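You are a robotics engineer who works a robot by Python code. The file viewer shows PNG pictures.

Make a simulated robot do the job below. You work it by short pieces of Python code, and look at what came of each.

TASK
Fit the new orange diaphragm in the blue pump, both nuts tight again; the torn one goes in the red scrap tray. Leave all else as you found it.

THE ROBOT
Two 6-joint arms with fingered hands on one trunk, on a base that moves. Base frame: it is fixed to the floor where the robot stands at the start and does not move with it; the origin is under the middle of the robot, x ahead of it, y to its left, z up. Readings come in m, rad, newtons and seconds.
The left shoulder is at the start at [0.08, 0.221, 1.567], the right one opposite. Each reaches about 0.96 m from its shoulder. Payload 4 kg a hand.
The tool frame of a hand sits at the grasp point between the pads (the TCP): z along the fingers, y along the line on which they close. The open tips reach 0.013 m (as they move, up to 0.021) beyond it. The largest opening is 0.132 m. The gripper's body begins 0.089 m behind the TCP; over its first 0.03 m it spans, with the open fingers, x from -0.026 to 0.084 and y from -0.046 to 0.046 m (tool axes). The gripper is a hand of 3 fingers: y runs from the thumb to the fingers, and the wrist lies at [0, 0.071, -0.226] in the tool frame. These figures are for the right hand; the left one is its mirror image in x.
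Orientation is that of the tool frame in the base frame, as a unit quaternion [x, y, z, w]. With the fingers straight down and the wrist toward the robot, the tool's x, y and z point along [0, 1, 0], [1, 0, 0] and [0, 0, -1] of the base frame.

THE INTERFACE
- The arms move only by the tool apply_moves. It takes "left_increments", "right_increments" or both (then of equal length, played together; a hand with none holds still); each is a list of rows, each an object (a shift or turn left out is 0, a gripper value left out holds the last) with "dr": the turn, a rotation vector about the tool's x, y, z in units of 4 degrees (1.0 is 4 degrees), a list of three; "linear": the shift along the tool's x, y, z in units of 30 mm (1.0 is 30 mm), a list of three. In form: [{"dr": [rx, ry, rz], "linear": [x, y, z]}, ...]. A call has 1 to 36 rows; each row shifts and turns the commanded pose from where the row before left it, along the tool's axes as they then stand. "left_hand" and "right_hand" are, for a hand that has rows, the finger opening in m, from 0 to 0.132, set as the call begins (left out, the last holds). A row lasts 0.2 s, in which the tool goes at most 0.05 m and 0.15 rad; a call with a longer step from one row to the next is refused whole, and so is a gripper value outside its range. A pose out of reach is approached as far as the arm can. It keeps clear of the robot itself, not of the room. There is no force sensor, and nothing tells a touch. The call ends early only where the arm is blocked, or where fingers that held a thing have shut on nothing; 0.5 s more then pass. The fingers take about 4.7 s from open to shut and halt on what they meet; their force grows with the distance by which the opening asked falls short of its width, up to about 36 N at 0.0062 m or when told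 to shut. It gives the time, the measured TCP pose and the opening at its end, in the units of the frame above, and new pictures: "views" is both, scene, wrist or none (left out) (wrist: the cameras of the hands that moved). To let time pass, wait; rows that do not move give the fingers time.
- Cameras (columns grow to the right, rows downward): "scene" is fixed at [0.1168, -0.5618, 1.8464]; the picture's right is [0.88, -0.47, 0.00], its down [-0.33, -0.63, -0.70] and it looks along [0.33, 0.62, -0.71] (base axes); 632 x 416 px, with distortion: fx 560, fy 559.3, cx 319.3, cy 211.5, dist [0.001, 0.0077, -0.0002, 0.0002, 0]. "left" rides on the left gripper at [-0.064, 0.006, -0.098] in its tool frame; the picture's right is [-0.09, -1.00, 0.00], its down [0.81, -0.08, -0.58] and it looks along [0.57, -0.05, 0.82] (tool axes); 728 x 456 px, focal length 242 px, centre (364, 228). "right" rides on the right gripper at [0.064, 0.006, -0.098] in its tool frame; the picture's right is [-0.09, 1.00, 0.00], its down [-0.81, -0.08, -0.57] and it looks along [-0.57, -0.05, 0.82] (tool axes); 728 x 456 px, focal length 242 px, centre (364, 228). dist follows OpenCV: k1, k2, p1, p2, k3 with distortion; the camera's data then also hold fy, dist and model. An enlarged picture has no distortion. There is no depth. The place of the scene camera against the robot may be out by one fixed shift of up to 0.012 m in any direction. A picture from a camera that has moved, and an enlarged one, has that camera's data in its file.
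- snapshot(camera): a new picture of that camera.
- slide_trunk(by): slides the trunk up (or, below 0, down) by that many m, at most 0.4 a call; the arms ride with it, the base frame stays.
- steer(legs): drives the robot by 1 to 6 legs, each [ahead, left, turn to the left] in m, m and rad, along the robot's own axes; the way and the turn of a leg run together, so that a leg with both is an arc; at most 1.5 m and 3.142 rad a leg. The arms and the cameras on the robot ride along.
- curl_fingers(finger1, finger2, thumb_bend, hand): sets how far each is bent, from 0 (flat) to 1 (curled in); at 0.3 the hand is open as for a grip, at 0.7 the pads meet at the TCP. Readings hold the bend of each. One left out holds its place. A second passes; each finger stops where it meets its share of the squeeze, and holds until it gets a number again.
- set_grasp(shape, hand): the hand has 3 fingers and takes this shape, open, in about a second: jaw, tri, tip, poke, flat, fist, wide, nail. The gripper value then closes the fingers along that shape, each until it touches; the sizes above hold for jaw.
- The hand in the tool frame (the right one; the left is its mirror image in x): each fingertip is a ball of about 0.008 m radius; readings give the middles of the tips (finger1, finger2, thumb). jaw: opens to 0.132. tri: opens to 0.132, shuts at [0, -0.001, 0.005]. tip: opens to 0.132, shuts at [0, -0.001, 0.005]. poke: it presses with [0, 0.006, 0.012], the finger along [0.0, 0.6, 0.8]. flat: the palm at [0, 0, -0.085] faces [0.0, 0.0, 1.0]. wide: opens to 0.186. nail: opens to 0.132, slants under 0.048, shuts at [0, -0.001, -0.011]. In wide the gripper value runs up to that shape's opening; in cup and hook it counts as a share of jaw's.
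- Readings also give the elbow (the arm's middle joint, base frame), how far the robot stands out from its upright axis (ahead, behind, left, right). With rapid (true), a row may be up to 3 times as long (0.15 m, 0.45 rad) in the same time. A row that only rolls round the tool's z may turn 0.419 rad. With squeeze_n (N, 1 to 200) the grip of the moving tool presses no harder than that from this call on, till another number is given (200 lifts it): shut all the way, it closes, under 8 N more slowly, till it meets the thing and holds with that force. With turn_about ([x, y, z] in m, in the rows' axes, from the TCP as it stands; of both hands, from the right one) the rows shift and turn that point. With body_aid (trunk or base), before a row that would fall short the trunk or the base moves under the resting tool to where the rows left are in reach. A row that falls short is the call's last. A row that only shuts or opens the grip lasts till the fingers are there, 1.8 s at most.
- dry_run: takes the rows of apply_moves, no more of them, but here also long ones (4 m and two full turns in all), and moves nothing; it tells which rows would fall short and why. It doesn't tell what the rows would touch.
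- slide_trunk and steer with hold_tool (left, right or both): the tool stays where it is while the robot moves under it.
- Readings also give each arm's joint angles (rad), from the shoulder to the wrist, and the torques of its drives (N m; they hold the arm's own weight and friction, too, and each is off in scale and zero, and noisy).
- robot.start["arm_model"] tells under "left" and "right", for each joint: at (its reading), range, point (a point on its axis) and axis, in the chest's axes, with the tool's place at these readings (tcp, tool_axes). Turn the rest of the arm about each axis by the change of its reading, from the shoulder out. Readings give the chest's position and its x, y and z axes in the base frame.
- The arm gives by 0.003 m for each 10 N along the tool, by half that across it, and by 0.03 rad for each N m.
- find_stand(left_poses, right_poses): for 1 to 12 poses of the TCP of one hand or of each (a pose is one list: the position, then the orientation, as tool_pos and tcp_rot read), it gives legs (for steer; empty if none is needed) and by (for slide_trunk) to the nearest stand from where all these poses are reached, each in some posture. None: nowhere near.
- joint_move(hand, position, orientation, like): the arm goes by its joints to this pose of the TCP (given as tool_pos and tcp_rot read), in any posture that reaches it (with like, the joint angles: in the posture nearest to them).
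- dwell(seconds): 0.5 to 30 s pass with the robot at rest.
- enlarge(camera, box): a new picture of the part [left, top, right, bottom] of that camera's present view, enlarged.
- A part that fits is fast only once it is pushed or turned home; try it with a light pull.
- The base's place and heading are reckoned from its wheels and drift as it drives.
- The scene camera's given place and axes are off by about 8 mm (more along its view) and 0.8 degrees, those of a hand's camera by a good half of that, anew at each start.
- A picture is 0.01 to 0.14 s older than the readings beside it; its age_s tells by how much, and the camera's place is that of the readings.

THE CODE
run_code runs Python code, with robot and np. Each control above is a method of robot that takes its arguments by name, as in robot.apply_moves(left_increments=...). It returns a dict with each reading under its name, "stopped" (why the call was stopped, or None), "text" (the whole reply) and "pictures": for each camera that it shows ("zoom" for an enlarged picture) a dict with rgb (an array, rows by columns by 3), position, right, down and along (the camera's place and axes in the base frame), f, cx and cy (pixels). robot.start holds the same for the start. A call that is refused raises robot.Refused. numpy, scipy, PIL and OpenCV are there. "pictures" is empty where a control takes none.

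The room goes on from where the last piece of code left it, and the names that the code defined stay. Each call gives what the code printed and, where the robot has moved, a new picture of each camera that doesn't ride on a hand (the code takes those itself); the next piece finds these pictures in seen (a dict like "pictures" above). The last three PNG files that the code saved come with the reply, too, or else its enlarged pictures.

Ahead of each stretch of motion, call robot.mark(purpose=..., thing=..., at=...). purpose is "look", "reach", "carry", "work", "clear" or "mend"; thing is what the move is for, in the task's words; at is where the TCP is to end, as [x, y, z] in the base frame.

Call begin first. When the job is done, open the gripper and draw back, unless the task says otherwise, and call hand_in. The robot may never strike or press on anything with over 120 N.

Request:
begin()

```text
The code runs in /workdir/runs/start0.
t: 0.0
left_tool_pos: [0.4426, 0.5933, 0.9714]
left_tcp_rot: [0.707, 0.708, -0.002, 0.0]
left_grip_width: 0.1318
left_shape: jaw
left_bend: [0.3, 0.3, 0.3]
left_fingertips: [[-0.0119, 0.0745, 0.0045], [0.0121, 0.0731, 0.0058], [0.0002, -0.0746, 0.0042]]
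left_joint angles: [0.714, 0.559, 0.0, 0.92, -0.478, -1.995, -0.796]
left_joint torques: [0.73, 17.82, -2.51, 6.42, -0.42, -0.18, 0.45]
left_elbow: [0.2529, 0.3717, 1.2688]
right_tool_pos: [0.6127, -0.1304, 0.9731]
right_tcp_rot: [0.707, 0.707, -0.001, -0.001]
right_grip_width: 0.132
right_shape: jaw
right_bend: [0.3, 0.3, 0.3]
right_fingertips: [[0.0113, 0.0736, 0.0046], [-0.012, 0.0741, 0.0053], [0.0001, -0.0743, 0.004]]
right_joint angles: [-0.148, 0.747, 0.0, 0.586, 0.106, -2.023, 0.161]
right_joint torques: [1.04, 20.48, 0.01, 5.66, 0.02, -0.62, 0.0]
right_elbow: [0.3606, -0.1804, 1.3172]
trunk travel left (down, up): [-0.82, 0.02]
robot x, y, heading: [-0.0003, -0.0046, -0.004]
stands out: [0.742, 0.29, 0.65, 0.3]
chest position: [0.0049, 0.0016, 1.5665]
chest axes: [[1.0, 0.0, -0.0032], [0.0, 1.0, -0.0013], [0.0032, 0.0013, 1.0]]
at 0 s; pictures: scene
```

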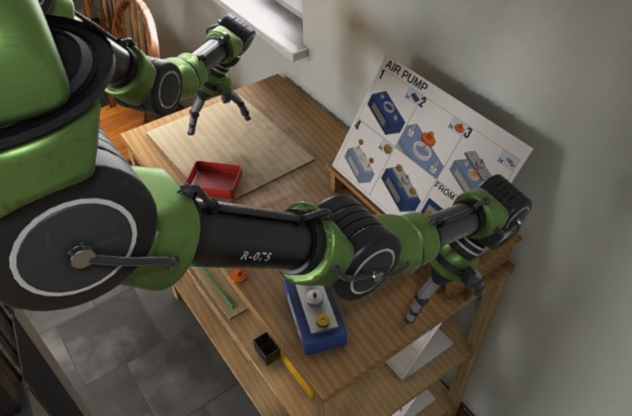

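```python
from PIL import Image
import json
print(robot.start.keys())
print(robot.start['arm_model'])
def save(p,name): Image.fromarray(p['rgb']).save(name)
r=robot.enlarge(camera='scene',box=[320,40,540,220]); save(r['pictures']['zoom'],'a.png')
r=robot.snapshot(camera='right'); print(r['text']); save(r['pictures']['right'],'b.png'); print({k:v for k,v in r['pictures']['right'].items() if k!='rgb'})
r=robot.snapshot(camera='left'); save(r['pictures']['left'],'c.png')
```

```text
dict_keys(['stopped', 'text', 't', 'left_tool_pos', 'left_tcp_rot', 'left_grip_width', 'left_shape', 'left_bend', 'left_fingertips', 'left_joint angles', 'left_joint torques', 'left_elbow', 'right_tool_pos', 'right_tcp_rot', 'right_grip_width', 'right_shape', 'right_bend', 'right_fingertips', 'right_joint angles', 'right_joint torques', 'right_elbow', 'trunk travel left (down, up)', 'robot x, y, heading', 'stands out', 'chest position', 'chest axes', 'pictures', 'arm_model'])
{'left': {'at': [0.71332, 0.55903, 0.0, 0.91961, -0.47839, -1.99561, -0.79639], 'range': [[-1.8675, 1.8675], [-1.15192, 2.16421], [0.0, 0.0], [0.03491, 2.56563], [-2.86234, 2.86234], [-2.00713, 2.00713], [-3.00197, 3.00197]], 'point': [[0.0747, 0.2187, 0.1043], [0.075, 0.2189, 0.0007], [0.1205, 0.258, -0.0945], [0.2507, 0.3704, -0.2964], [0.3306, 0.4395, -0.3439], [0.5058, 0.5911, -0.3646], [0.4611, 0.5911, -0.4185]], 'axis': [[-0.0032, -0.0013, 1.0], [0.6544, -0.7561, 0.0011], [0.0, 0.0, 0.0], [0.6544, -0.7561, 0.0011], [-0.7532, -0.6517, 0.089], [0.5503, -0.6984, -0.4576], [0.6387, -0.0009, 0.7694]], 'slides': [False, False, False, False, False, False, False], 'tcp': [0.4362, 0.5914, -0.5906], 'tool_axes': [[-0.0003, 1.0, 0.0014], [1.0, 0.0003, 0.0053], [0.0053, 0.0014, -1.0]]}, 'right': {'at': [-0.14853, 0.74735, 0.0, 0.58608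, 0.10577, -2.02196, 0.16057], 'range': [[-1.8675, 1.8675], [-1.15192, 2.16421], [0.0, 0.0], [0.03491, 2.56563], [-2.86234, 2.86234], [-2.00713, 2.00713], [-3.00197, 3.00197]], 'point': [[0.0747, -0.2229, 0.1037], [0.075, -0.2228, 0.0001], [0.1509, -0.2114, -0.0822], [0.3554, -0.1807, -0.2482], [0.452, -0.1662, -0.3105], [0.6757, -0.1327, -0.3645], [0.631, -0.1326, -0.4183]], 'axis': [[0.0032, 0.0013, -1.0], [0.1479, -0.989, -0.0008], [0.0, 0.0, 0.0], [0.1479, -0.989, -0.0008], [0.962, 0.1441, -0.2319], [0.1229, -0.987, -0.1035], [-0.6389, 0.0011, -0.7693]], 'slides': [False, False, False, False, False, False, False], 'tcp': [0.6062, -0.1323, -0.5904], 'tool_axes': [[0.0001, 1.0, 0.0014], [1.0, -0.0001, 0.005], [0.005, 0.0014, -1.0]]}}
taken
{'position': array([ 0.6179, -0.0671,  1.0698]), 'right': array([ 0.9956, -0.0938, -0.0028]), 'down': array([-0.0751, -0.8138,  0.5763]), 'along': array([-0.0563, -0.5735, -0.8173]), 'f': 242.2, 'cx': 364.0, 'cy': 228.0, 'age_s': 0.026}
at 0 s; pictures: a.png, b.png, c.png
```

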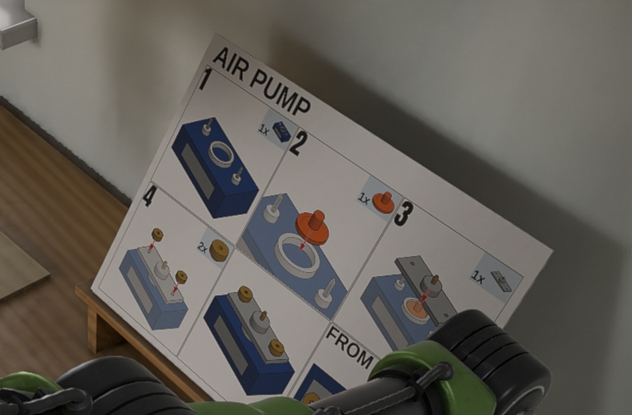

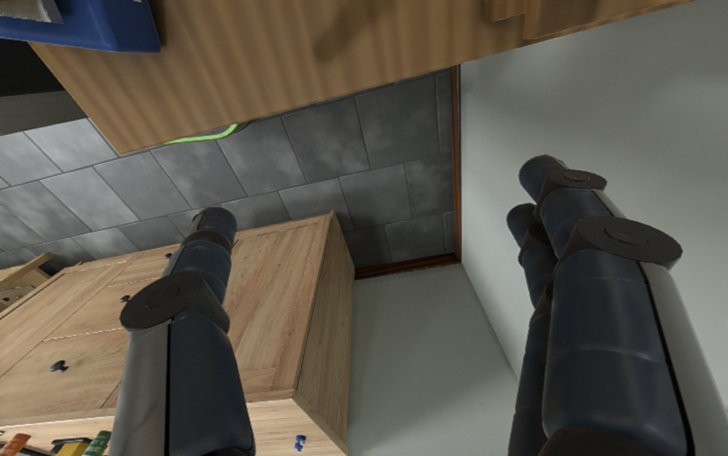

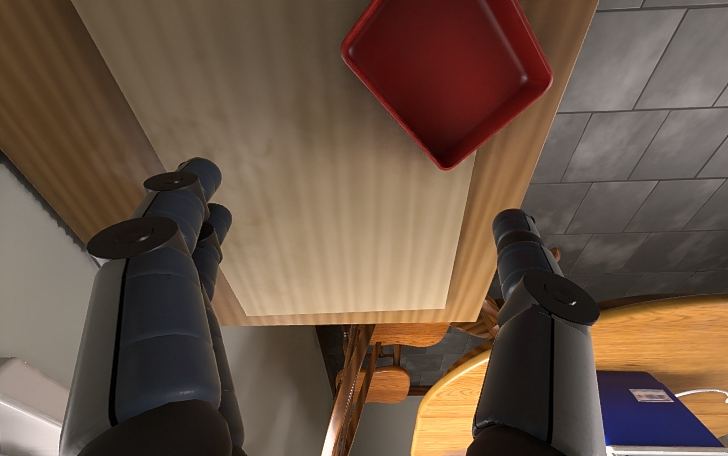

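```python
r=robot.enlarge(camera='scene',box=[260,270,380,360]); save(r['pictures']['zoom'],'a.png');print({k:v for k,v in r['pictures']['zoom'].items() if k!='rgb'}, r['pictures']['zoom']['rgb'].shape)
r=robot.enlarge(camera='scene',box=[160,230,400,410]); save(r['pictures']['zoom'],'b.png')
r=robot.enlarge(camera='scene',box=[330,120,450,220]); save(r['pictures']['zoom'],'c.png')
print({k:v for k,v in robot.start['pictures']['scene'].items() if k!='rgb'})
```

```text
{'position': array([ 0.1168, -0.5618,  1.8464]), 'right': array([ 0.883 , -0.4693,  0.    ]), 'down': array([-0.3348, -0.6299, -0.7008]), 'along': array([ 0.3289,  0.6189, -0.7133]), 'f': 2577.0, 'cx': 312.9, 'cy': -269.5, 'age_s': 0.03} (415, 632, 3)
{'position': array([ 0.1168, -0.5618,  1.8464]), 'right': array([ 0.883 , -0.4693,  0.    ]), 'down': array([-0.3348, -0.6299, -0.7008]), 'along': array([ 0.3289,  0.6189, -0.7133]), 'f': 560.0, 'cx': 319.3, 'cy': 211.5, 'fy': 559.3, 'dist': array([ 0.001 ,  0.0077, -0.0002,  0.0002,  0.    ]), 'model': 'radial', 'age_s': 0.03}
at 0 s; pictures: a.png, b.png, c.png
```

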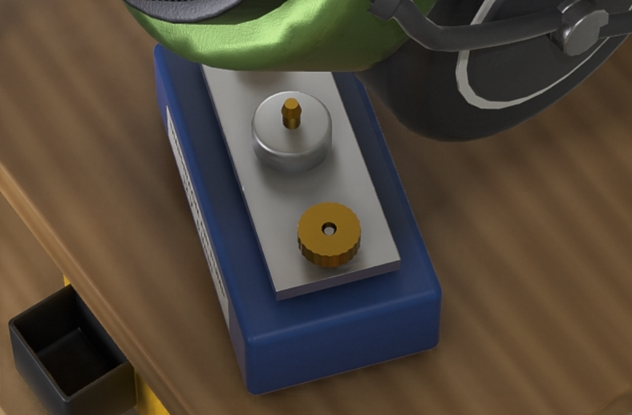

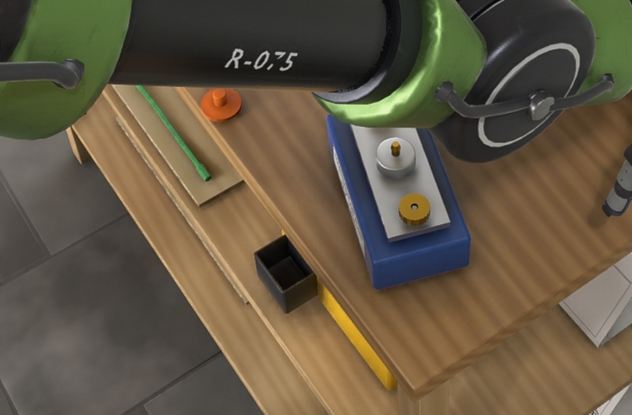

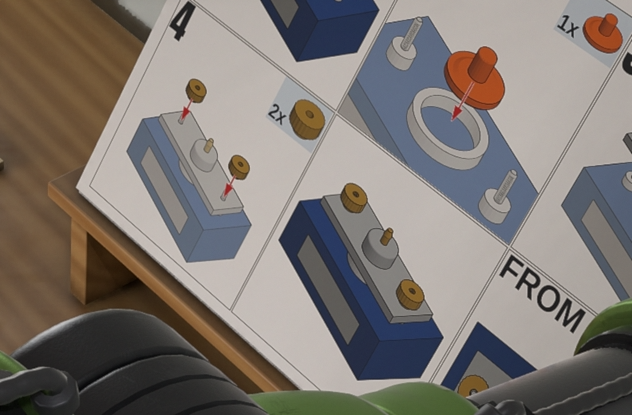

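```python
from scipy.spatial.transform import Rotation as Rot
import cv2
np.set_printoptions(precision=4,suppress=True)
def ray(p,u,v):
    d=np.array(p['right'])*(u-p['cx'])/p['f']+np.array(p['down'])*(v-p['cy'])/p.get('fy',p['f'])+np.array(p['along'])
    return np.array(p['position']),d/np.linalg.norm(d)
def onz(p,u,v,z):
    o,d=ray(p,u,v); return o+d*(z-o[2])/d[2]
def proj(p,X):
    q=np.array(X)-p['position']; z=q@p['along']
    return np.array([p['cx']+p['f']*(q@p['right'])/z,p['cy']+p.get('fy',p['f'])*(q@p['down'])/z]).T
def tri(*rs):
    A=np.zeros((3,3));b=np.zeros(3)
    for o,d in rs:
        M=np.eye(3)-np.outer(d,d);A+=M;b+=M@o
    X=np.linalg.solve(A,b)
    return X,[float(np.linalg.norm(np.cross(X-o,d))) for o,d in rs]
def snap(c): return robot.snapshot(camera=c)['pictures'][c]
def zoom(c,box): return robot.enlarge(camera=c,box=[int(b) for b in box])['pictures']['zoom']
S0=snap('scene');R0=snap('right');L0=snap('left')
print('table corner',tri(ray(S0,323,400),ray(R0,120,154)))
print('pump corner bottom',tri(ray(S0,346,345),ray(R0,160,51)))
print('table far-left front corner',tri(ray(S0,122,133),ray(L0,477,320)))
print('table far-left back corner',tri(ray(S0,276,74),ray(L0,220,326)))
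z1=zoom('scene',[110,60,330,220]);save(z1,'a.png')
z2=zoom('scene',[170,145,260,215]);save(z2,'b.png')
z3=zoom('scene',[200,250,290,310]);save(z3,'c.png')
```

```text
table corner (array([ 0.3566, -0.1254,  0.8199]), [0.00020574040647667702, 0.0002057404064766085])
pump corner bottom (array([ 0.4535, -0.0468,  0.8285]), [0.0007674283357228368, 0.0007674283357228125])
table far-left front corner (array([0.2238, 0.8751, 0.8277]), [0.0049821759962016265, 0.00498217599620155])
table far-left back corner (array([1.0563, 1.6671, 0.3651]), [0.006559841552986641, 0.006559841552987186])
at 0 s; pictures: a.png, b.png, c.png
```

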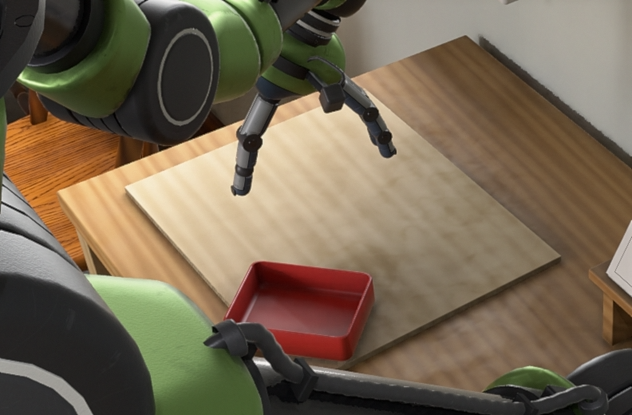

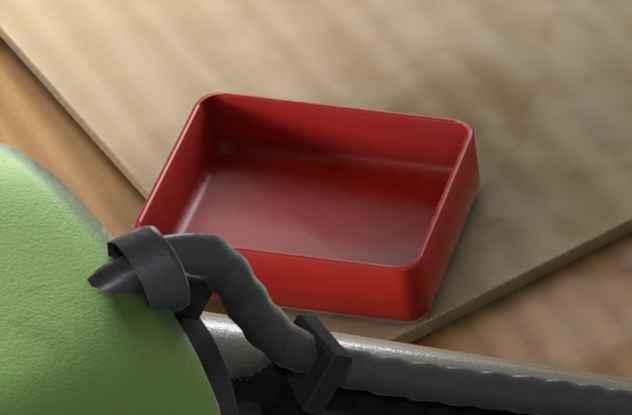

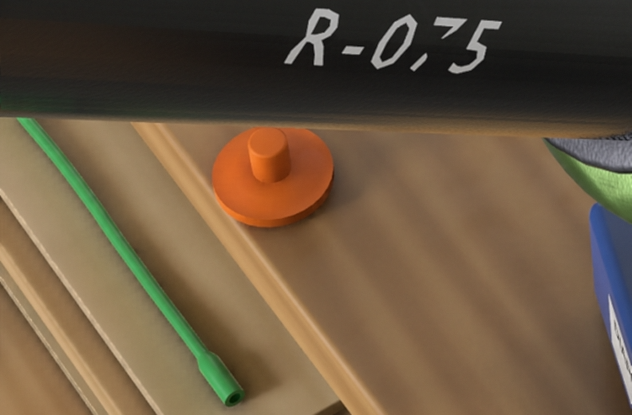

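```python
zp=zoom('scene',[260,270,380,360])
T=0.825
for n,(u,v) in dict(bl=(250,393),br=(440,346)).items(): print(n,onz(zp,u,v,T))
# vertical edge
bl=onz(zp,250,393,T)
for h in [0.03,0.035,0.04,0.045,0.05]: print(h,proj(zp,bl+[0,0,h]))
for h in [0.04,0.045]:
    print([onz(zp,u,v,T+h) for u,v in [(246,337),(440,287),(155,43)]])
for h in [0.05,0.055,0.06,0.065,0.07,0.08,0.09]:
    print(h,'plate',onz(zp,276,291,T+h),onz(zp,400,261,T+h),'nut',onz(zp,329,229,T+h),'dome',onz(zp,292,122,T+h),'nip',onz(zp,292,103,T+h))
print('dia',onz(z3,273,173,T+0.005),onz(z3,267,140,T+0.025),onz(z3,212,173,T+.005),onz(z3,333,170,T+.005))
print('tray',[onz(z2,u,v,T+0.045) for u,v in [(205,93),(472,122),(420,266),(135,235)]])
print('table',[onz(S0,u,v,T) for u,v in [(323,400),(122,133),(276,74),(515,263)]])
print('stand',[onz(S0,u,v,T) for u,v in [(333,195),(445,293)]])
r=zoom('right',[0,0,240,150]);save(r,'a.png')
r=zoom('scene',[400,170,540,330]);save(r,'b.png')
r=zoom('scene',[420,110,540,215]);save(r,'c.png')
```

```text
bl [ 0.3698 -0.0263  0.825 ]
br [ 0.456  -0.0453  0.825 ]
0.03 [248.7112 357.1285]
0.035 [248.5065 351.0519]
0.04 [248.3005 344.9365]
0.045 [248.0931 338.7817]
0.05 [247.8844 332.5873]
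[array([ 0.3707, -0.0222,  0.865 ]), array([ 0.4575, -0.04  ,  0.865 ]), array([0.4047, 0.1405, 0.865 ])]
[array([ 0.3694, -0.025 ,  0.87  ]), array([ 0.4557, -0.0426,  0.87  ]), array([0.4033, 0.1369, 0.87  ])]
0.05 plate [ 0.39   -0.0135  0.875 ] [ 0.4451 -0.0256  0.875 ] nut [0.4254 0.0036 0.875 ] dome [0.4378 0.0627 0.875 ] nip [0.4428 0.0722 0.875 ]
0.055 plate [ 0.3885 -0.0164  0.88  ] [ 0.4434 -0.0284  0.88  ] nut [0.4238 0.0007 0.88  ] dome [0.4361 0.0595 0.88  ] nip [0.4411 0.0689 0.88  ]
0.06 plate [ 0.3871 -0.0192  0.885 ] [ 0.4417 -0.0311  0.885 ] nut [ 0.4222 -0.0022  0.885 ] dome [0.4345 0.0563 0.885 ] nip [0.4394 0.0657 0.885 ]
0.065 plate [ 0.3857 -0.022   0.89  ] [ 0.44   -0.0339  0.89  ] nut [ 0.4206 -0.0051  0.89  ] dome [0.4328 0.0531 0.89  ] nip [0.4377 0.0624 0.89  ]
0.07 plate [ 0.3843 -0.0248  0.895 ] [ 0.4383 -0.0366  0.895 ] nut [ 0.419 -0.008  0.895] dome [0.4312 0.0498 0.895 ] nip [0.436  0.0591 0.895 ]
0.08 plate [ 0.3815 -0.0305  0.905 ] [ 0.435  -0.0422  0.905 ] nut [ 0.4158 -0.0138  0.905 ] dome [0.4279 0.0434 0.905 ] nip [0.4327 0.0526 0.905 ]
0.09 plate [ 0.3787 -0.0361  0.915 ] [ 0.4316 -0.0477  0.915 ] nut [ 0.4127 -0.0196  0.915 ] dome [0.4246 0.037  0.915 ] nip [0.4293 0.0461 0.915 ]
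dia [0.327  0.2262 0.83  ] [0.3263 0.2243 0.85  ] [0.3091 0.2357 0.83  ] [0.345  0.2181 0.83  ]
tray [array([0.3653, 0.6094, 0.87  ]), array([0.4646, 0.5339, 0.87  ]), array([0.4087, 0.4568, 0.87  ]), array([0.307 , 0.5331, 0.87  ])]
table [array([ 0.3555, -0.1277,  0.825 ]), array([0.2244, 0.8877, 0.825 ]), array([0.7642, 0.9675, 0.825 ]), array([ 0.9134, -0.0406,  0.825 ])]
stand [array([0.6482, 0.3614, 0.825 ]), array([ 0.7159, -0.0335,  0.825 ])]
at 0 s; pictures: a.png, b.png, c.png
```

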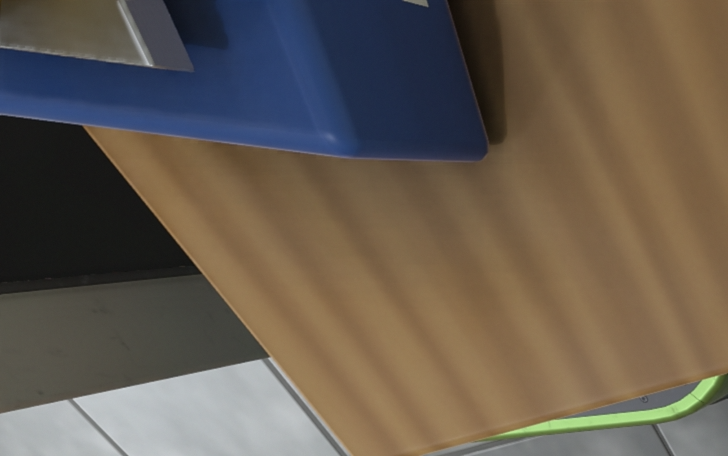

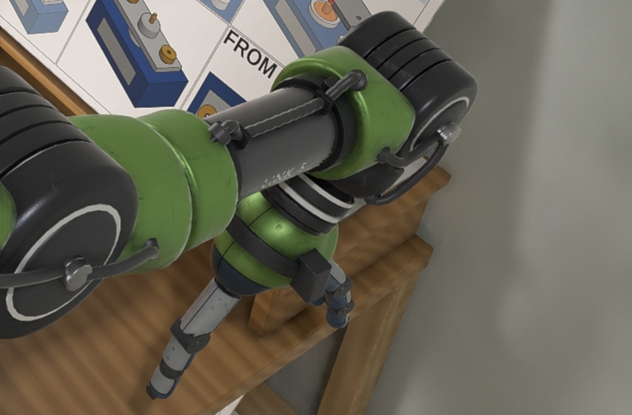

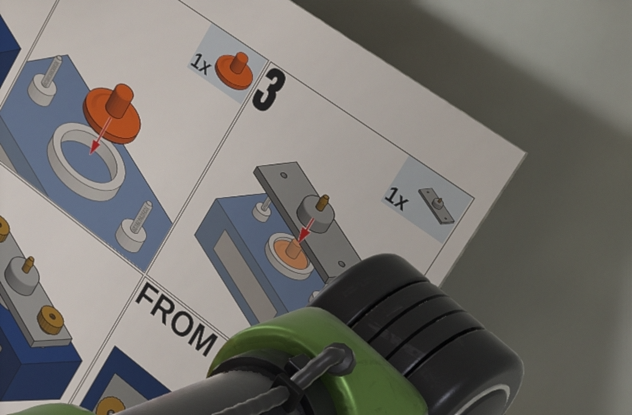

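```python
from scipy.optimize import least_squares
AM=robot.start['arm_model']
def fk(h,q,chest=None,axes=None,all=False):
    m=AM[h]; Rm=np.eye(3); t=np.zeros(3); pts=[]
    for i in range(7):
        a=np.array(m['axis'][i]);p=np.array(m['point'][i])
        pts.append(Rm@p+t)
        if np.linalg.norm(a)<.5: continue
        Ri=Rot.from_rotvec(a/np.linalg.norm(a)*(q[i]-m['at'][i])).as_matrix()
        t=t+Rm@(p-Ri@p); Rm=Rm@Ri
    P=Rm@np.array(m['tcp'])+t; O=Rm@np.array(m['tool_axes']).T
    if chest is None: chest=np.array(robot.start['chest position'])
    C=np.array(robot.start['chest axes']).T if axes is None else np.array(axes).T
    if all: return C@P+chest,C@O,[C@p+chest for p in pts]
    return C@P+chest,C@O
def Rdown(yaw):
    # yaw deg: 0 = start orientation (tool y along +x); positive = counterclockwise seen from above
    return Rot.from_euler('z',yaw,degrees=True).as_matrix()@np.array([[0,1,0],[1,0,0],[0,0,-1.]])
idx=[0,1,3,4,5,6]
def ik(h,P,O,q0,chest=None):
    rg=np.array(AM[h]['range'])[idx]
    def f(x):
        q=np.zeros(7);q[idx]=x
        p,o=fk(h,q,chest)
        return np.r_[p-P,0.3*Rot.from_matrix(o.T@O).as_rotvec()]
    s=least_squares(f,np.clip(np.array(q0)[idx],rg[:,0]+1e-4,rg[:,1]-1e-4),bounds=(rg[:,0],rg[:,1]),max_nfev=60)
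    q=np.zeros(7);q[idx]=s.x
    return q,np.linalg.norm(s.fun)
print(fk('right',robot.start['right_joint angles']))
ch0=np.array(robot.start['chest position'])
for dz in [0,-0.15]:
  for P in [[0.42,-0.005,0.895]]:
    for sg in [1,-1]:
        q=robot.start['right_joint angles']
        for y in range(0,sg*300,sg*30):
            q,e=ik('right',np.array(P),Rdown(y),q,ch0+[0,0,dz]); print(dz,y,q.round(2),round(e,4))
```

```text
(array([ 0.6088, -0.1318,  0.9742]), array([[ 0.0009,  1.    ,  0.0003],
       [ 1.    , -0.0009, -0.0001],
       [-0.0001,  0.0003, -1.    ]]))
0 0 [-0.49  0.26  0.    1.14  0.34 -2.01  0.54] 0.0037
0 30 [-0.56  0.32  0.    1.01  0.03 -2.01  0.04] 0.0205
0 60 [-0.63  0.27  0.    1.11 -0.29 -2.01 -0.46] 0.0086
0 90 [-0.7   0.2   0.    1.23 -0.54 -1.88 -0.92] 0.0
0 120 [-0.74  0.1   0.    1.35 -0.68 -1.62 -1.33] 0.0
0 150 [-0.73  0.    0.    1.47 -0.69 -1.3  -1.75] 0.0
0 180 [-0.68 -0.08  0.    1.56 -0.51 -0.96 -2.28] 0.0
0 210 [-0.6  -0.11  0.    1.59 -0.1  -0.78 -3.  ] 0.0083
0 240 [-0.84 -0.17  0.    1.57 -0.29 -0.65 -3.  ] 0.1169
0 270 [-1.03 -0.27  0.    1.48 -0.58 -0.36 -3.  ] 0.2129
0 0 [-0.49  0.26  0.    1.14  0.34 -2.01  0.54] 0.0037
0 -30 [-0.42  0.19  0.    1.25  0.57 -1.84  0.99] 0.0
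0 -60 [-0.39  0.09  0.    1.37  0.69 -1.57  1.4 ] 0.0
0 -90 [-0.4  -0.01  0.    1.49  0.67 -1.24  1.83] 0.0
0 -120 [-0.47 -0.09  0.    1.57  0.46 -0.92  2.39] 0.0
0 -150 [-0.49 -0.12  0.    1.59  0.13 -0.77  3.  ] 0.0265
0 -180 [-0.26 -0.19  0.    1.56  0.33 -0.62  3.  ] 0.1337
0 -210 [-0.09 -0.28  0.    1.44  0.64 -0.29  3.  ] 0.2267
0 -240 [-0.74  0.1   0.    1.35  2.46  1.62  1.81] 0.0
0 -270 [-0.7   0.2   0.    1.23  2.6   1.88  2.23] 0.0
-0.15 0 [-0.48  1.    0.    0.03  0.32 -1.94  0.46] 0.1324
-0.15 30 [-0.56  1.01  0.    0.03  0.02 -2.    0.04] 0.1259
-0.15 60 [-0.64  1.    0.    0.03 -0.27 -1.96 -0.39] 0.1306
-0.15 90 [-0.71  0.99  0.    0.03 -0.52 -1.82 -0.79] 0.1458
-0.15 120 [-0.76  0.98  0.    0.03 -0.7  -1.61 -1.16] 0.1693
-0.15 150 [-0.77  0.96  0.    0.03 -0.77 -1.34 -1.55] 0.1973
-0.15 180 [-0.72  0.96  0.    0.03 -0.65 -1.01 -2.08] 0.2235
-0.15 210 [-0.59  0.97  0.    0.03 -0.1  -0.77 -3.  ] 0.2367
-0.15 240 [-0.77  0.93  0.    0.03 -0.31 -0.69 -3.  ] 0.2655
-0.15 270 [-0.9   0.78  0.    0.03 -0.64 -0.4  -3.  ] 0.3228
-0.15 0 [-0.48  1.    0.    0.03  0.32 -1.94  0.46] 0.1324
-0.15 -30 [-0.41  0.99  0.    0.03  0.55 -1.79  0.85] 0.1492
-0.15 -60 [-0.37  0.97  0.    0.03  0.72 -1.57  1.22] 0.1738
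-0.15 -90 [-0.36  0.96  0.    0.03  0.77 -1.29  1.62] 0.202
-0.15 -120 [-0.43  0.97  0.    0.03  0.59 -0.96  2.2 ] 0.227
-0.15 -150 [-0.51  0.97  0.    0.03  0.13 -0.77  3.  ] 0.2382
-0.15 -180 [-0.34  0.91  0.    0.03  0.35 -0.66  3.  ] 0.2738
-0.15 -210 [-0.25  0.73  0.    0.03  0.75 -0.26  3.  ] 0.3321
-0.15 -240 [-0.76  0.98  0.    0.03  2.45  1.61  1.98] 0.1693
-0.15 -270 [-0.71  0.99  0.    0.03  2.62  1.82  2.35] 0.1458
at 0 s; pictures: none, as the robot has not moved
```

```python
def iku(h,P,O,q0,chest=None,axes=None):
    def f(x):
        q=np.zeros(7);q[idx]=x
        p,o=fk(h,q,chest,axes)
        return np.r_[p-P,0.3*Rot.from_matrix(o.T@O).as_rotvec()]
    s=least_squares(f,np.array(q0)[idx],method='lm')
    q=np.zeros(7);q[idx]=s.x
    return q,np.linalg.norm(s.fun)
for h,q0,ys in [('right',[-0.5,0.3,0,1.2,0,-2,0],range(0,61,10)),('left',[-0.5,0.3,0,1.2,0,-2,0],range(-60,1,10))]:
  for P in [[0.42,-0.005,0.895],[0.443,0.105,0.895]]:
    for d in [[0,0,0],[0,0,0.02],[0,0.1,0.02],[0,0.2,0.02],[0,-0.1,0.02],[0,-0.17,0.02],[0.03,-0.17,0.02]]:
        print(h,P,d,round(min(iku(h,np.array(P),Rdown(y),q0,ch0+d)[0][5] for y in ys),3))
state=dict(robot.start)
def pose(h,s=None):
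    s=s or state
    return np.array(s[h+'_tool_pos']),Rot.from_quat(s[h+'_tcp_rot']).as_matrix()
def rows_from(P0,O0,way):
    rows=[]
    for P,O in way:
        rows.append({'linear':(O0.T@(P-P0)/0.03).tolist(),'dr':(Rot.from_matrix(O0.T@O).as_rotvec()/np.radians(4)).tolist()})
        P0,O0=P,O
    return rows
P0,O0=pose('right')
way=[(np.array([0.42,-0.005,0.97]),Rdown(-70)),(np.array([0.42,-0.005,0.895]),Rdown(-135))]+[(np.array([0.42,-0.005,0.895]),Rdown(y)) for y in range(-120,211,15)]
print(robot.dry_run(right_increments=rows_from(P0,O0,way))['text'])
```

```text
right [0.42, -0.005, 0.895] [0, 0, 0] -2.091
right [0.42, -0.005, 0.895] [0, 0, 0.02] -2.02
right [0.42, -0.005, 0.895] [0, 0.1, 0.02] -2.075
right [0.42, -0.005, 0.895] [0, 0.2, 0.02] -2.09
right [0.42, -0.005, 0.895] [0, -0.1, 0.02] -1.85
right [0.42, -0.005, 0.895] [0, -0.17, 0.02] -1.659
right [0.42, -0.005, 0.895] [0.03, -0.17, 0.02] -1.669
right [0.443, 0.105, 0.895] [0, 0, 0] -1.842
right [0.443, 0.105, 0.895] [0, 0, 0.02] -1.684
right [0.443, 0.105, 0.895] [0, 0.1, 0.02] -1.972
right [0.443, 0.105, 0.895] [0, 0.2, 0.02] -2.047
right [0.443, 0.105, 0.895] [0, -0.1, 0.02] -1.633
right [0.443, 0.105, 0.895] [0, -0.17, 0.02] -1.597
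right [0.443, 0.105, 0.895] [0.03, -0.17, 0.02] -1.608
left [0.42, -0.005, 0.895] [0, 0, 0] -2.084
left [0.42, -0.005, 0.895] [0, 0, 0.02] -2.011
left [0.42, -0.005, 0.895] [0, 0.1, 0.02] -1.811
left [0.42, -0.005, 0.895] [0, 0.2, 0.02] -1.642
left [0.42, -0.005, 0.895] [0, -0.1, 0.02] -2.072
left [0.42, -0.005, 0.895] [0, -0.17, 0.02] -2.088
left [0.42, -0.005, 0.895] [0.03, -0.17, 0.02] -2.106
left [0.443, 0.105, 0.895] [0, 0, 0] -2.119
left [0.443, 0.105, 0.895] [0, 0, 0.02] -2.051
left [0.443, 0.105, 0.895] [0, 0.1, 0.02] -1.985
left [0.443, 0.105, 0.895] [0, 0.2, 0.02] -1.736
left [0.443, 0.105, 0.895] [0, -0.1, 0.02] -2.071
left [0.443, 0.105, 0.895] [0, -0.17, 0.02] -2.062
left [0.443, 0.105, 0.895] [0.03, -0.17, 0.02] -2.087
right hand would fall short: row 1, 2, 12, 13, 14, 15, 16, 17, 18, 19 (row 1: joint 5 at its end (1 is at the shoulder); short by 0.228 m and 1.204 rad; no clear posture reaches the last pose from here; it does with the base 0.1 m ahead and 0.0 to the left; it does with the tool turned by [0.122, -0.227, 0.0] rad about the base axes; with body_aid the robot looks for a place from which the rows are in reach)
right fingertips at the last pose, as now bent (base frame): [[0.36, -0.053, 0.891], [0.348, -0.032, 0.891], [0.483, 0.032, 0.892]]
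at 0 s; pictures: scene
```

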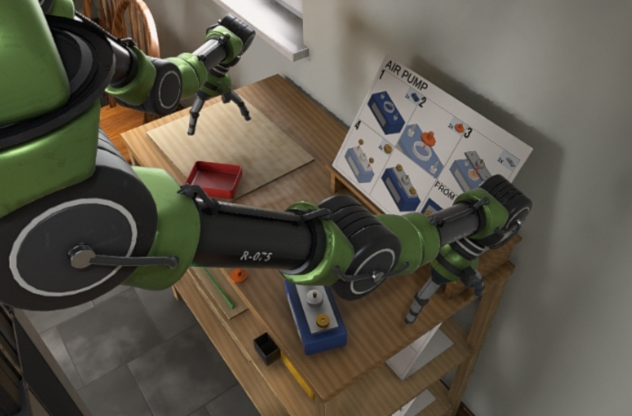

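```python
from scipy.spatial.transform import Slerp
from scipy.interpolate import PchipInterpolator
def yaw_of(O): return np.degrees(np.arctan2(O[1,1],O[0,1]))
def check(h,way,verbose=True):
    q=np.array(state[h+'_joint angles']);qs=[]
    p0,o0=fk(h,q,np.array(state['chest position']),state['chest axes']); P0,O0=pose(h); off=P0-p0
    for P,O in way:
        q,e=iku(h,P-off,O,q,np.array(state['chest position']),state['chest axes']);qs.append(np.r_[q,e])
    qs=np.array(qs)
    if verbose: print('min',qs.min(0).round(3),'\nmax',qs.max(0).round(3))
    return qs
def spline(keys,n):
    # keys: (s, x,y,z,yaw)
    k=np.array(keys,float); f=PchipInterpolator(k[:,0],k[:,1:])
    return [(v[:3],Rdown(v[3])) for v in f(np.linspace(0,k[-1,0],n+1)[1:])]
P0,O0=pose('right')
way=spline([(0,*P0,0),(0.3,0.585,-0.11,0.973,-27),(1,0.44,0.0,0.975,-90)],14)
print(check('right',way).round(2))
print(robot.dry_run(right_increments=rows_from(P0,O0,way))['text'])
```

```text
min [-0.397  0.011  0.     0.653  0.182 -2.051  0.279  0.   ] 
max [-0.136  0.711  0.     1.698  0.702 -1.43   1.967  0.   ]
[[-0.14  0.71  0.    0.65  0.18 -2.04  0.28  0.  ]
 [-0.14  0.67  0.    0.73  0.26 -2.05  0.4   0.  ]
 [-0.14  0.62  0.    0.81  0.34 -2.05  0.53  0.  ]
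 [-0.14  0.57  0.    0.89  0.41 -2.04  0.67  0.  ]
 [-0.14  0.52  0.    0.98  0.48 -2.02  0.8   0.  ]
 [-0.15  0.47  0.    1.07  0.54 -2.    0.93  0.  ]
 [-0.16  0.42  0.    1.15  0.6  -1.96  1.06  0.  ]
 [-0.17  0.36  0.    1.24  0.64 -1.91  1.19  0.  ]
 [-0.19  0.3   0.    1.32  0.67 -1.85  1.32  0.  ]
 [-0.21  0.24  0.    1.41  0.69 -1.78  1.44  0.  ]
 [-0.25  0.18  0.    1.49  0.7  -1.7   1.57  0.  ]
 [-0.29  0.12  0.    1.56  0.7  -1.62  1.69  0.  ]
 [-0.34  0.07  0.    1.63  0.68 -1.53  1.83  0.  ]
 [-0.4   0.01  0.    1.7   0.64 -1.43  1.97  0.  ]]
right hand would fall short: row 1, 2, 3, 4, 5, 6, 7 (row 1: joint 5 at its end (1 is at the shoulder); short by 0.004 m and 0.052 rad; another posture of the arm reaches the last pose; with body_aid the robot looks for a place from which the rows are in reach)
right fingertips at the last pose, as now bent (base frame): [[0.45, -0.075, 0.971], [0.426, -0.075, 0.971], [0.438, 0.074, 0.972]]
at 0 s; pictures: scene
```

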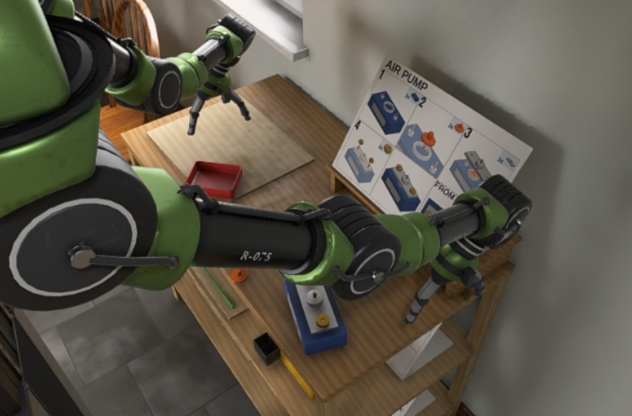

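```python
def Rt(yaw,tilt=0): return Rot.from_euler('y',-tilt,degrees=True).as_matrix()@Rdown(yaw)
def spline(keys,n):
    k=np.array([list(r)+[0]*(6-len(r)) for r in keys],float); f=PchipInterpolator(k[:,0],k[:,1:])
    return [(v[:3],Rt(v[3],v[4])) for v in f(np.linspace(0,k[-1,0],n+1)[1:])]
way=spline([(0,*P0,0,0),(0.15,0.595,-0.115,0.973,-14,7),(1,0.45,0.0,0.98,-90,0)],14)
print(check('right',way).round(2))
print(robot.dry_run(right_increments=rows_from(P0,O0,way))['text'])
print(max(np.linalg.norm(r['dr'])*np.radians(4) for r in rows_from(P0,O0,way)))
```

```text
min [-0.387  0.036  0.     0.853  0.184 -2.056  0.302  0.   ] 
max [-0.153  0.606  0.     1.684  0.68  -1.445  1.966  0.   ]
[[-0.15  0.61  0.    0.85  0.18 -2.06  0.3   0.  ]
 [-0.16  0.52  0.    1.    0.26 -2.05  0.44  0.  ]
 [-0.16  0.48  0.    1.07  0.34 -2.03  0.57  0.  ]
 [-0.17  0.44  0.    1.14  0.41 -2.01  0.7   0.  ]
 [-0.17  0.39  0.    1.2   0.48 -1.98  0.83  0.  ]
 [-0.18  0.35  0.    1.27  0.53 -1.94  0.96  0.  ]
 [-0.2   0.3   0.    1.33  0.58 -1.89  1.08  0.  ]
 [-0.21  0.26  0.    1.39  0.62 -1.83  1.21  0.  ]
 [-0.23  0.22  0.    1.45  0.65 -1.77  1.33  0.  ]
 [-0.25  0.18  0.    1.51  0.67 -1.71  1.45  0.  ]
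 [-0.28  0.14  0.    1.56  0.68 -1.64  1.57  0.  ]
 [-0.31  0.1   0.    1.6   0.68 -1.58  1.7   0.  ]
 [-0.35  0.07  0.    1.65  0.67 -1.51  1.83  0.  ]
 [-0.39  0.04  0.    1.68  0.64 -1.44  1.97  0.  ]]
right hand would fall short: row 1, 2, 3, 4, 5, 6, 7, 8, 9, 10, 11, 12, 13, 14 (row 1: joint 5 at its end (1 is at the shoulder); short by 0.01 m and 0.122 rad; another posture of the arm reaches the last pose; with body_aid the robot looks for a place from which the rows are in reach)
right fingertips at the last pose, as now bent (base frame): [[0.46, -0.075, 0.976], [0.436, -0.075, 0.976], [0.448, 0.074, 0.977]]
0.14080787053796384
at 0 s; pictures: scene
```

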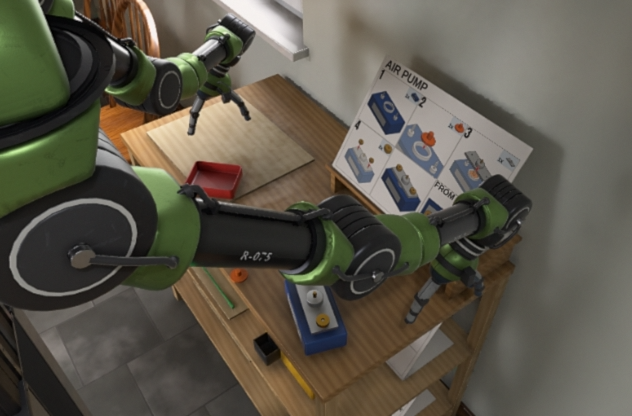

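```python
way=spline([(0,*P0,0,0),(0.08,0.612,-0.122,0.967,-8),(0.4,0.59,-0.07,0.962,-42),(1,0.46,0.0,0.98,-95,0)],14)
print(check('right',way).round(2))
print(robot.dry_run(right_increments=rows_from(P0,O0,way))['text'])
print(max(np.linalg.norm(r['dr'])*np.radians(4) for r in rows_from(P0,O0,way)))
```

```text
min [-0.384  0.046  0.     0.556  0.188 -1.982  0.285  0.   ] 
max [-0.146  0.754  0.     1.673  0.698 -1.394  2.033  0.   ]
[[-0.15  0.75  0.    0.56  0.19 -1.98  0.29  0.  ]
 [-0.15  0.73  0.    0.58  0.28 -1.96  0.42  0.  ]
 [-0.15  0.7   0.    0.65  0.37 -1.94  0.57  0.  ]
 [-0.16  0.65  0.    0.73  0.45 -1.92  0.73  0.  ]
 [-0.18  0.6   0.    0.82  0.52 -1.89  0.88  0.  ]
 [-0.19  0.55  0.    0.91  0.58 -1.85  1.02  0.  ]
 [-0.2   0.49  0.    1.    0.63 -1.8   1.15  0.  ]
 [-0.21  0.43  0.    1.1   0.66 -1.75  1.28  0.  ]
 [-0.23  0.37  0.    1.2   0.69 -1.7   1.41  0.  ]
 [-0.25  0.31  0.    1.3   0.7  -1.64  1.54  0.  ]
 [-0.28  0.24  0.    1.39  0.7  -1.58  1.66  0.  ]
 [-0.31  0.18  0.    1.49  0.68 -1.52  1.78  0.  ]
 [-0.34  0.11  0.    1.58  0.66 -1.46  1.91  0.  ]
 [-0.38  0.05  0.    1.67  0.62 -1.39  2.03  0.  ]]
every row is in reach
right fingertips at the last pose, as now bent (base frame): [[0.463, -0.075, 0.976], [0.439, -0.073, 0.976], [0.464, 0.074, 0.977]]
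0.13598057560907126
at 0 s; pictures: scene
```

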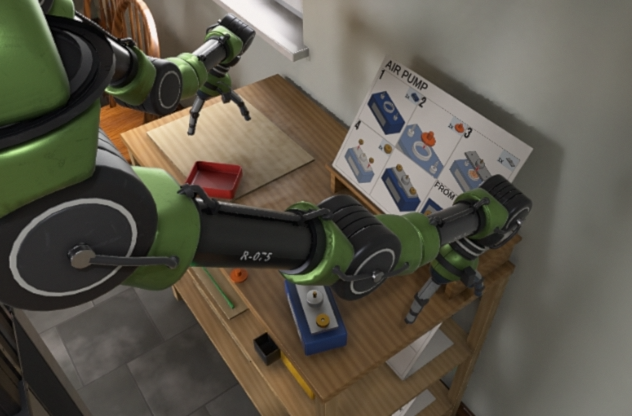

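```python
LOG=[]
def upd(r):
    state.update({k:v for k,v in r.items() if k not in('pictures',)}); LOG.append({k:v for k,v in r.items() if k!='pictures'}); return r
def rep(h):
    P,O=pose(h); print(h,'t',state['t'],'pos',P,'yaw %.1f'%yaw_of(O),'zaxis',O[:,2].round(3),'w',state[h+'_grip_width'],'stop',state['stopped'])
    print('  tips',state[h+'_fingertips'],'q',state[h+'_joint angles'],'tq',state[h+'_joint torques'],'chest',state['chest position'])
VIEWS={}
def view(h,name):
    r=robot.snapshot(camera=h); p=r['pictures'][h]; p['P'],p['O']=pose(h); p['h']=h; VIEWS[name]=p; return p
R0['P'],R0['O']=pose('right');L0['P'],L0['O']=pose('left')
robot.mark(purpose='reach',thing='near nut of the pump',at=[0.46,0.0,0.98])
r=upd(robot.apply_moves(right_increments=rows_from(P0,O0,way),right_hand=0.07))
print(r['text'])
R1=view('right','R1');save(R1,'a.png')
save(zoom('scene',[370,130,530,270]),'b.png')
zp1=zoom('scene',[250,245,390,360]);save(zp1,'c.png')
```

```text
t: 4.5
left_tool_pos: [0.4424, 0.5931, 0.9714]
left_tcp_rot: [0.707, 0.708, -0.002, 0.0]
left_grip_width: 0.1318
left_shape: jaw
left_bend: [0.3, 0.3, 0.3]
left_fingertips: [[-0.0119, 0.0745, 0.0045], [0.0121, 0.0731, 0.0058], [0.0002, -0.0746, 0.0042]]
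left_joint angles: [0.712, 0.562, 0.0, 0.913, -0.478, -1.995, -0.794]
left_joint torques: [0.75, 17.76, -2.37, 6.58, -0.43, -0.24, 0.4]
left_elbow: [0.2523, 0.3724, 1.2698]
right_tool_pos: [0.4579, -0.0001, 0.9823]
right_tcp_rot: [0.999, -0.044, 0.001, 0.0]
right_grip_width: 0.0691
right_shape: jaw
right_bend: [0.49, 0.49, 0.49]
right_fingertips: [[0.012, 0.0424, 0.0057], [-0.0119, 0.0421, 0.0052], [-0.0004, -0.0439, 0.0037]]
right_joint angles: [-0.384, 0.04, 0.0, 1.681, 0.62, -1.393, 2.033]
right_joint torques: [-0.04, 10.51, -0.19, 6.19, 0.37, 0.32, -0.06]
right_elbow: [0.1274, -0.2003, 1.1967]
right joints allow a turn about the tool's z of: [0.698, -1.047]
trunk travel left (down, up): [-0.82, 0.02]
robot x, y, heading: [-0.0003, -0.0046, -0.004]
stands out: [0.58, 0.29, 0.65, 0.312]
chest position: [0.0037, 0.0011, 1.5686]
chest axes: [[1.0, 0.0, -0.0023], [0.0, 1.0, -0.0013], [0.0023, 0.0013, 1.0]]
at 4 s; pictures: scene, a.png, b.png, c.png
```

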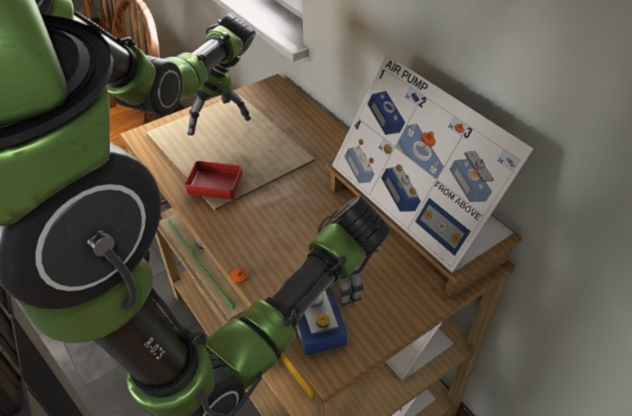

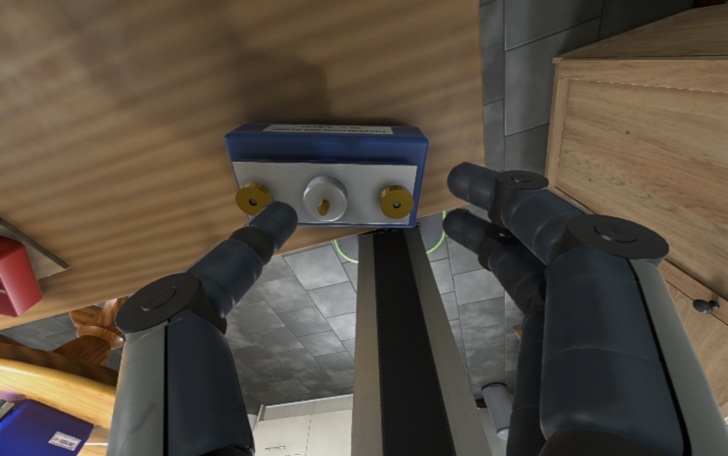

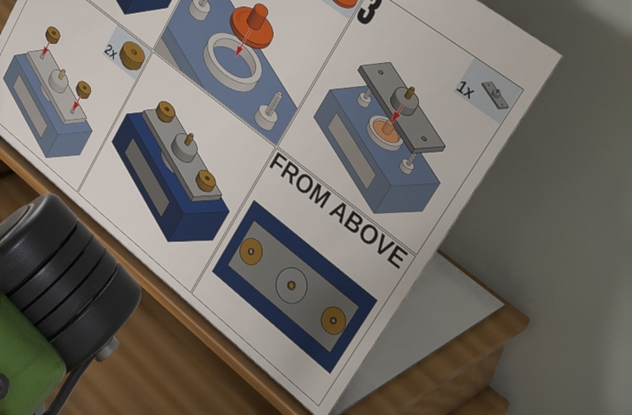

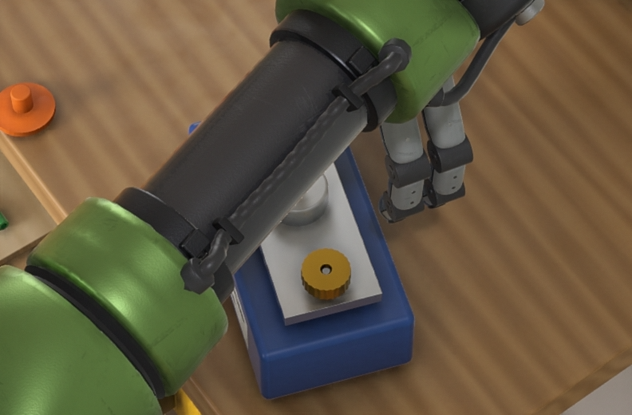

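```python
zr1=zoom('right',[210,105,440,245]);save(zr1,'a.png')
z=zoom('right',[255,100,405,160]);Image.fromarray(z['rgb'][::-1,::-1][150:300]).resize((1456,900),Image.LANCZOS).save('b.png')
zr1b=zoom('right',[300,160,430,240]);save(zr1b,'c.png')
```

```text
at 4 s; pictures: a.png, b.png, c.png
```

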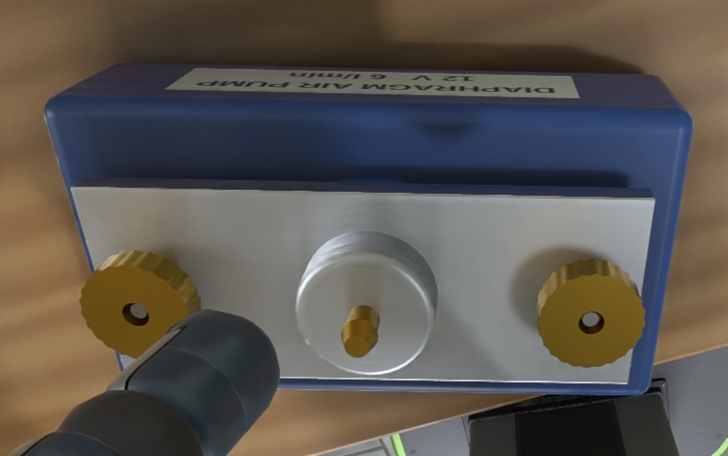

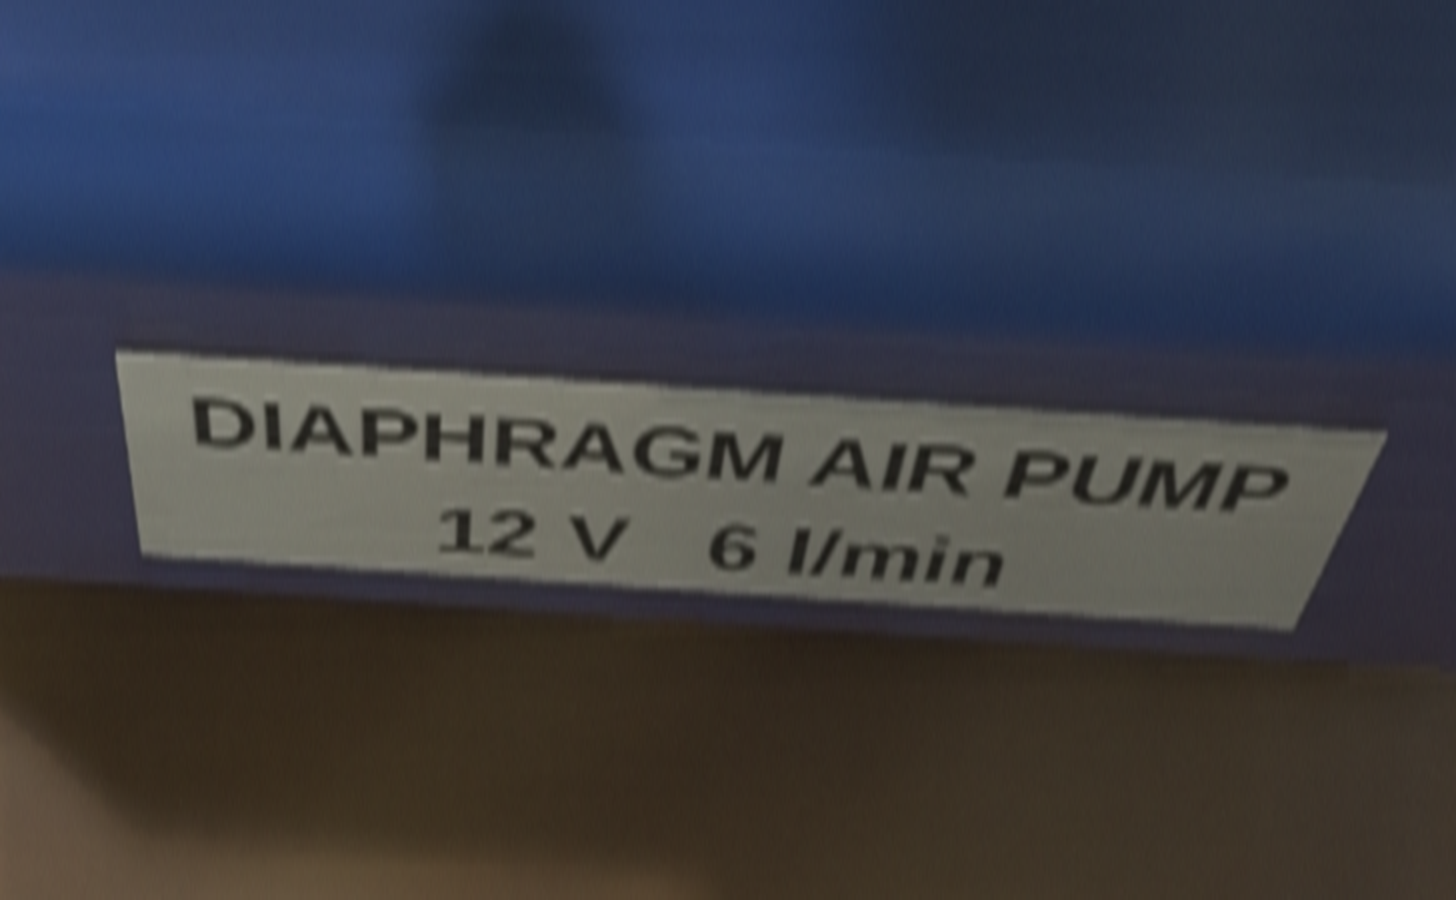

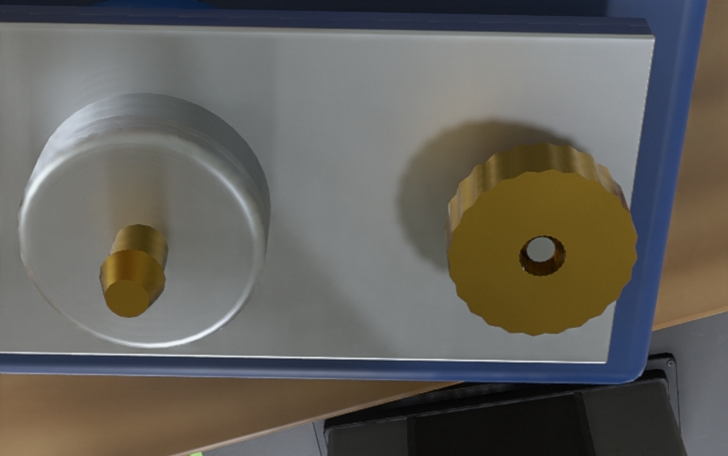

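```python
for n,a,b in [('plate fn',(276,291),(607,363)),('plate bn',(400,261),(654,38)),('nut',(329,229),(542,256)),('nip',(292,103),(126,299))]:
    print(n,tri(ray(zp,*a),ray(zr1b,*b)))
for zz in [0.885,0.888,0.891]:
    c=[onz(zr1,u,v,zz) for u,v in [(71,187),(655,198),(628,383)]];print(zz,c,np.linalg.norm(c[0]-c[1]),np.linalg.norm(c[2]-c[1]),np.degrees(np.arctan2(*(c[0]-c[1])[:2])))
for zz in [0.897,0.9,0.903]:
    a,b=onz(zr1,591,322,zz),onz(zr1,135,314,zz);print(zz,a,b,np.linalg.norm(a-b),np.linalg.norm(onz(zr1b,447,256,zz)-onz(zr1b,637,256,zz)))
P,O=pose('right')
for t in state['right_fingertips']:
    X=P+O@np.array(t);print(t,proj(R1,X),proj(zp1,X))
za=zoom('right',[420,140,550,260]);zb=zoom('right',[215,180,325,270])
def ball(p,X,r,im,col=(255,0,0)):
    d=X-p['position'];L=np.linalg.norm(d);d/=L;a=np.cross(d,[0,0,1.]);a/=np.linalg.norm(a);b=np.cross(d,a)
    th=np.linspace(0,2*np.pi,60);rr=r*L/np.sqrt(L*L-r*r)
    for u,v in proj(p,X+rr*(np.outer(np.cos(th),a)+np.outer(np.sin(th),b))): cv2.circle(im,(int(round(u)),int(round(v))),1,col,-1)
for p,n in [(za,'a.png'),(zb,'b.png')]:
    im=p['rgb'].copy()
    for t in state['right_fingertips']: ball(p,P+O@np.array(t),0.008,im)
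    Image.fromarray(im).save(n)
zs=zoom('scene',[300,265,400,335]);im=zs['rgb'].copy()
for t in state['right_fingertips']: ball(zs,P+O@np.array(t),0.008,im)
Image.fromarray(im).save('c.png')
```

```text
plate fn (array([ 0.3865, -0.0275,  0.8933]), [0.0037522431499455704, 0.0037522431499457027])
plate bn (array([ 0.4411, -0.0387,  0.8934]), [0.0035856923734402485, 0.0035856923734403435])
nut (array([ 0.4169, -0.0184,  0.907 ]), [0.0036134182070955813, 0.003613418207095651])
nip (array([0.4284, 0.0394, 0.9194]), [0.003348732593637145, 0.0033487325936371287])
0.885 [array([0.4711, 0.1057, 0.885 ]), array([ 0.4408, -0.0426,  0.885 ]), array([ 0.3836, -0.0312,  0.885 ])] 0.15140559834183667 0.05830362996026775 11.552888708567382
0.888 [array([0.4718, 0.1039, 0.888 ]), array([ 0.442 , -0.0421,  0.888 ]), array([ 0.3857, -0.0309,  0.888 ])] 0.14905579598785063 0.05739876244924443 11.552888708567384
0.891 [array([0.4726, 0.1021, 0.891 ]), array([ 0.4432, -0.0417,  0.891 ]), array([ 0.3878, -0.0306,  0.891 ])] 0.14670599363386452 0.05649389493822112 11.552888708567364
0.897 [ 0.4139 -0.0217  0.897 ] [0.4386 0.0986 0.897 ] 0.1227692501923243 0.029100151760602724
0.9 [ 0.4156 -0.0216  0.9   ] [0.4399 0.0967 0.9   ] 0.12073776783944525 0.028618626910730645
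0.903 [ 0.4174 -0.0214  0.903 ] [0.4413 0.0949 0.903 ] 0.11870628548656618 0.02813710206085855
[0.012, 0.0424, 0.0057] [451.5668 185.3301] [437.8758 196.3082]
[-0.0119, 0.0421, 0.0052] [445.9481 228.5393] [396.1402 210.1086]
[-0.0004, -0.0439, 0.0037] [274.1199 224.8341] [350.0402  82.1913]
at 4 s; pictures: a.png, b.png, c.png
```

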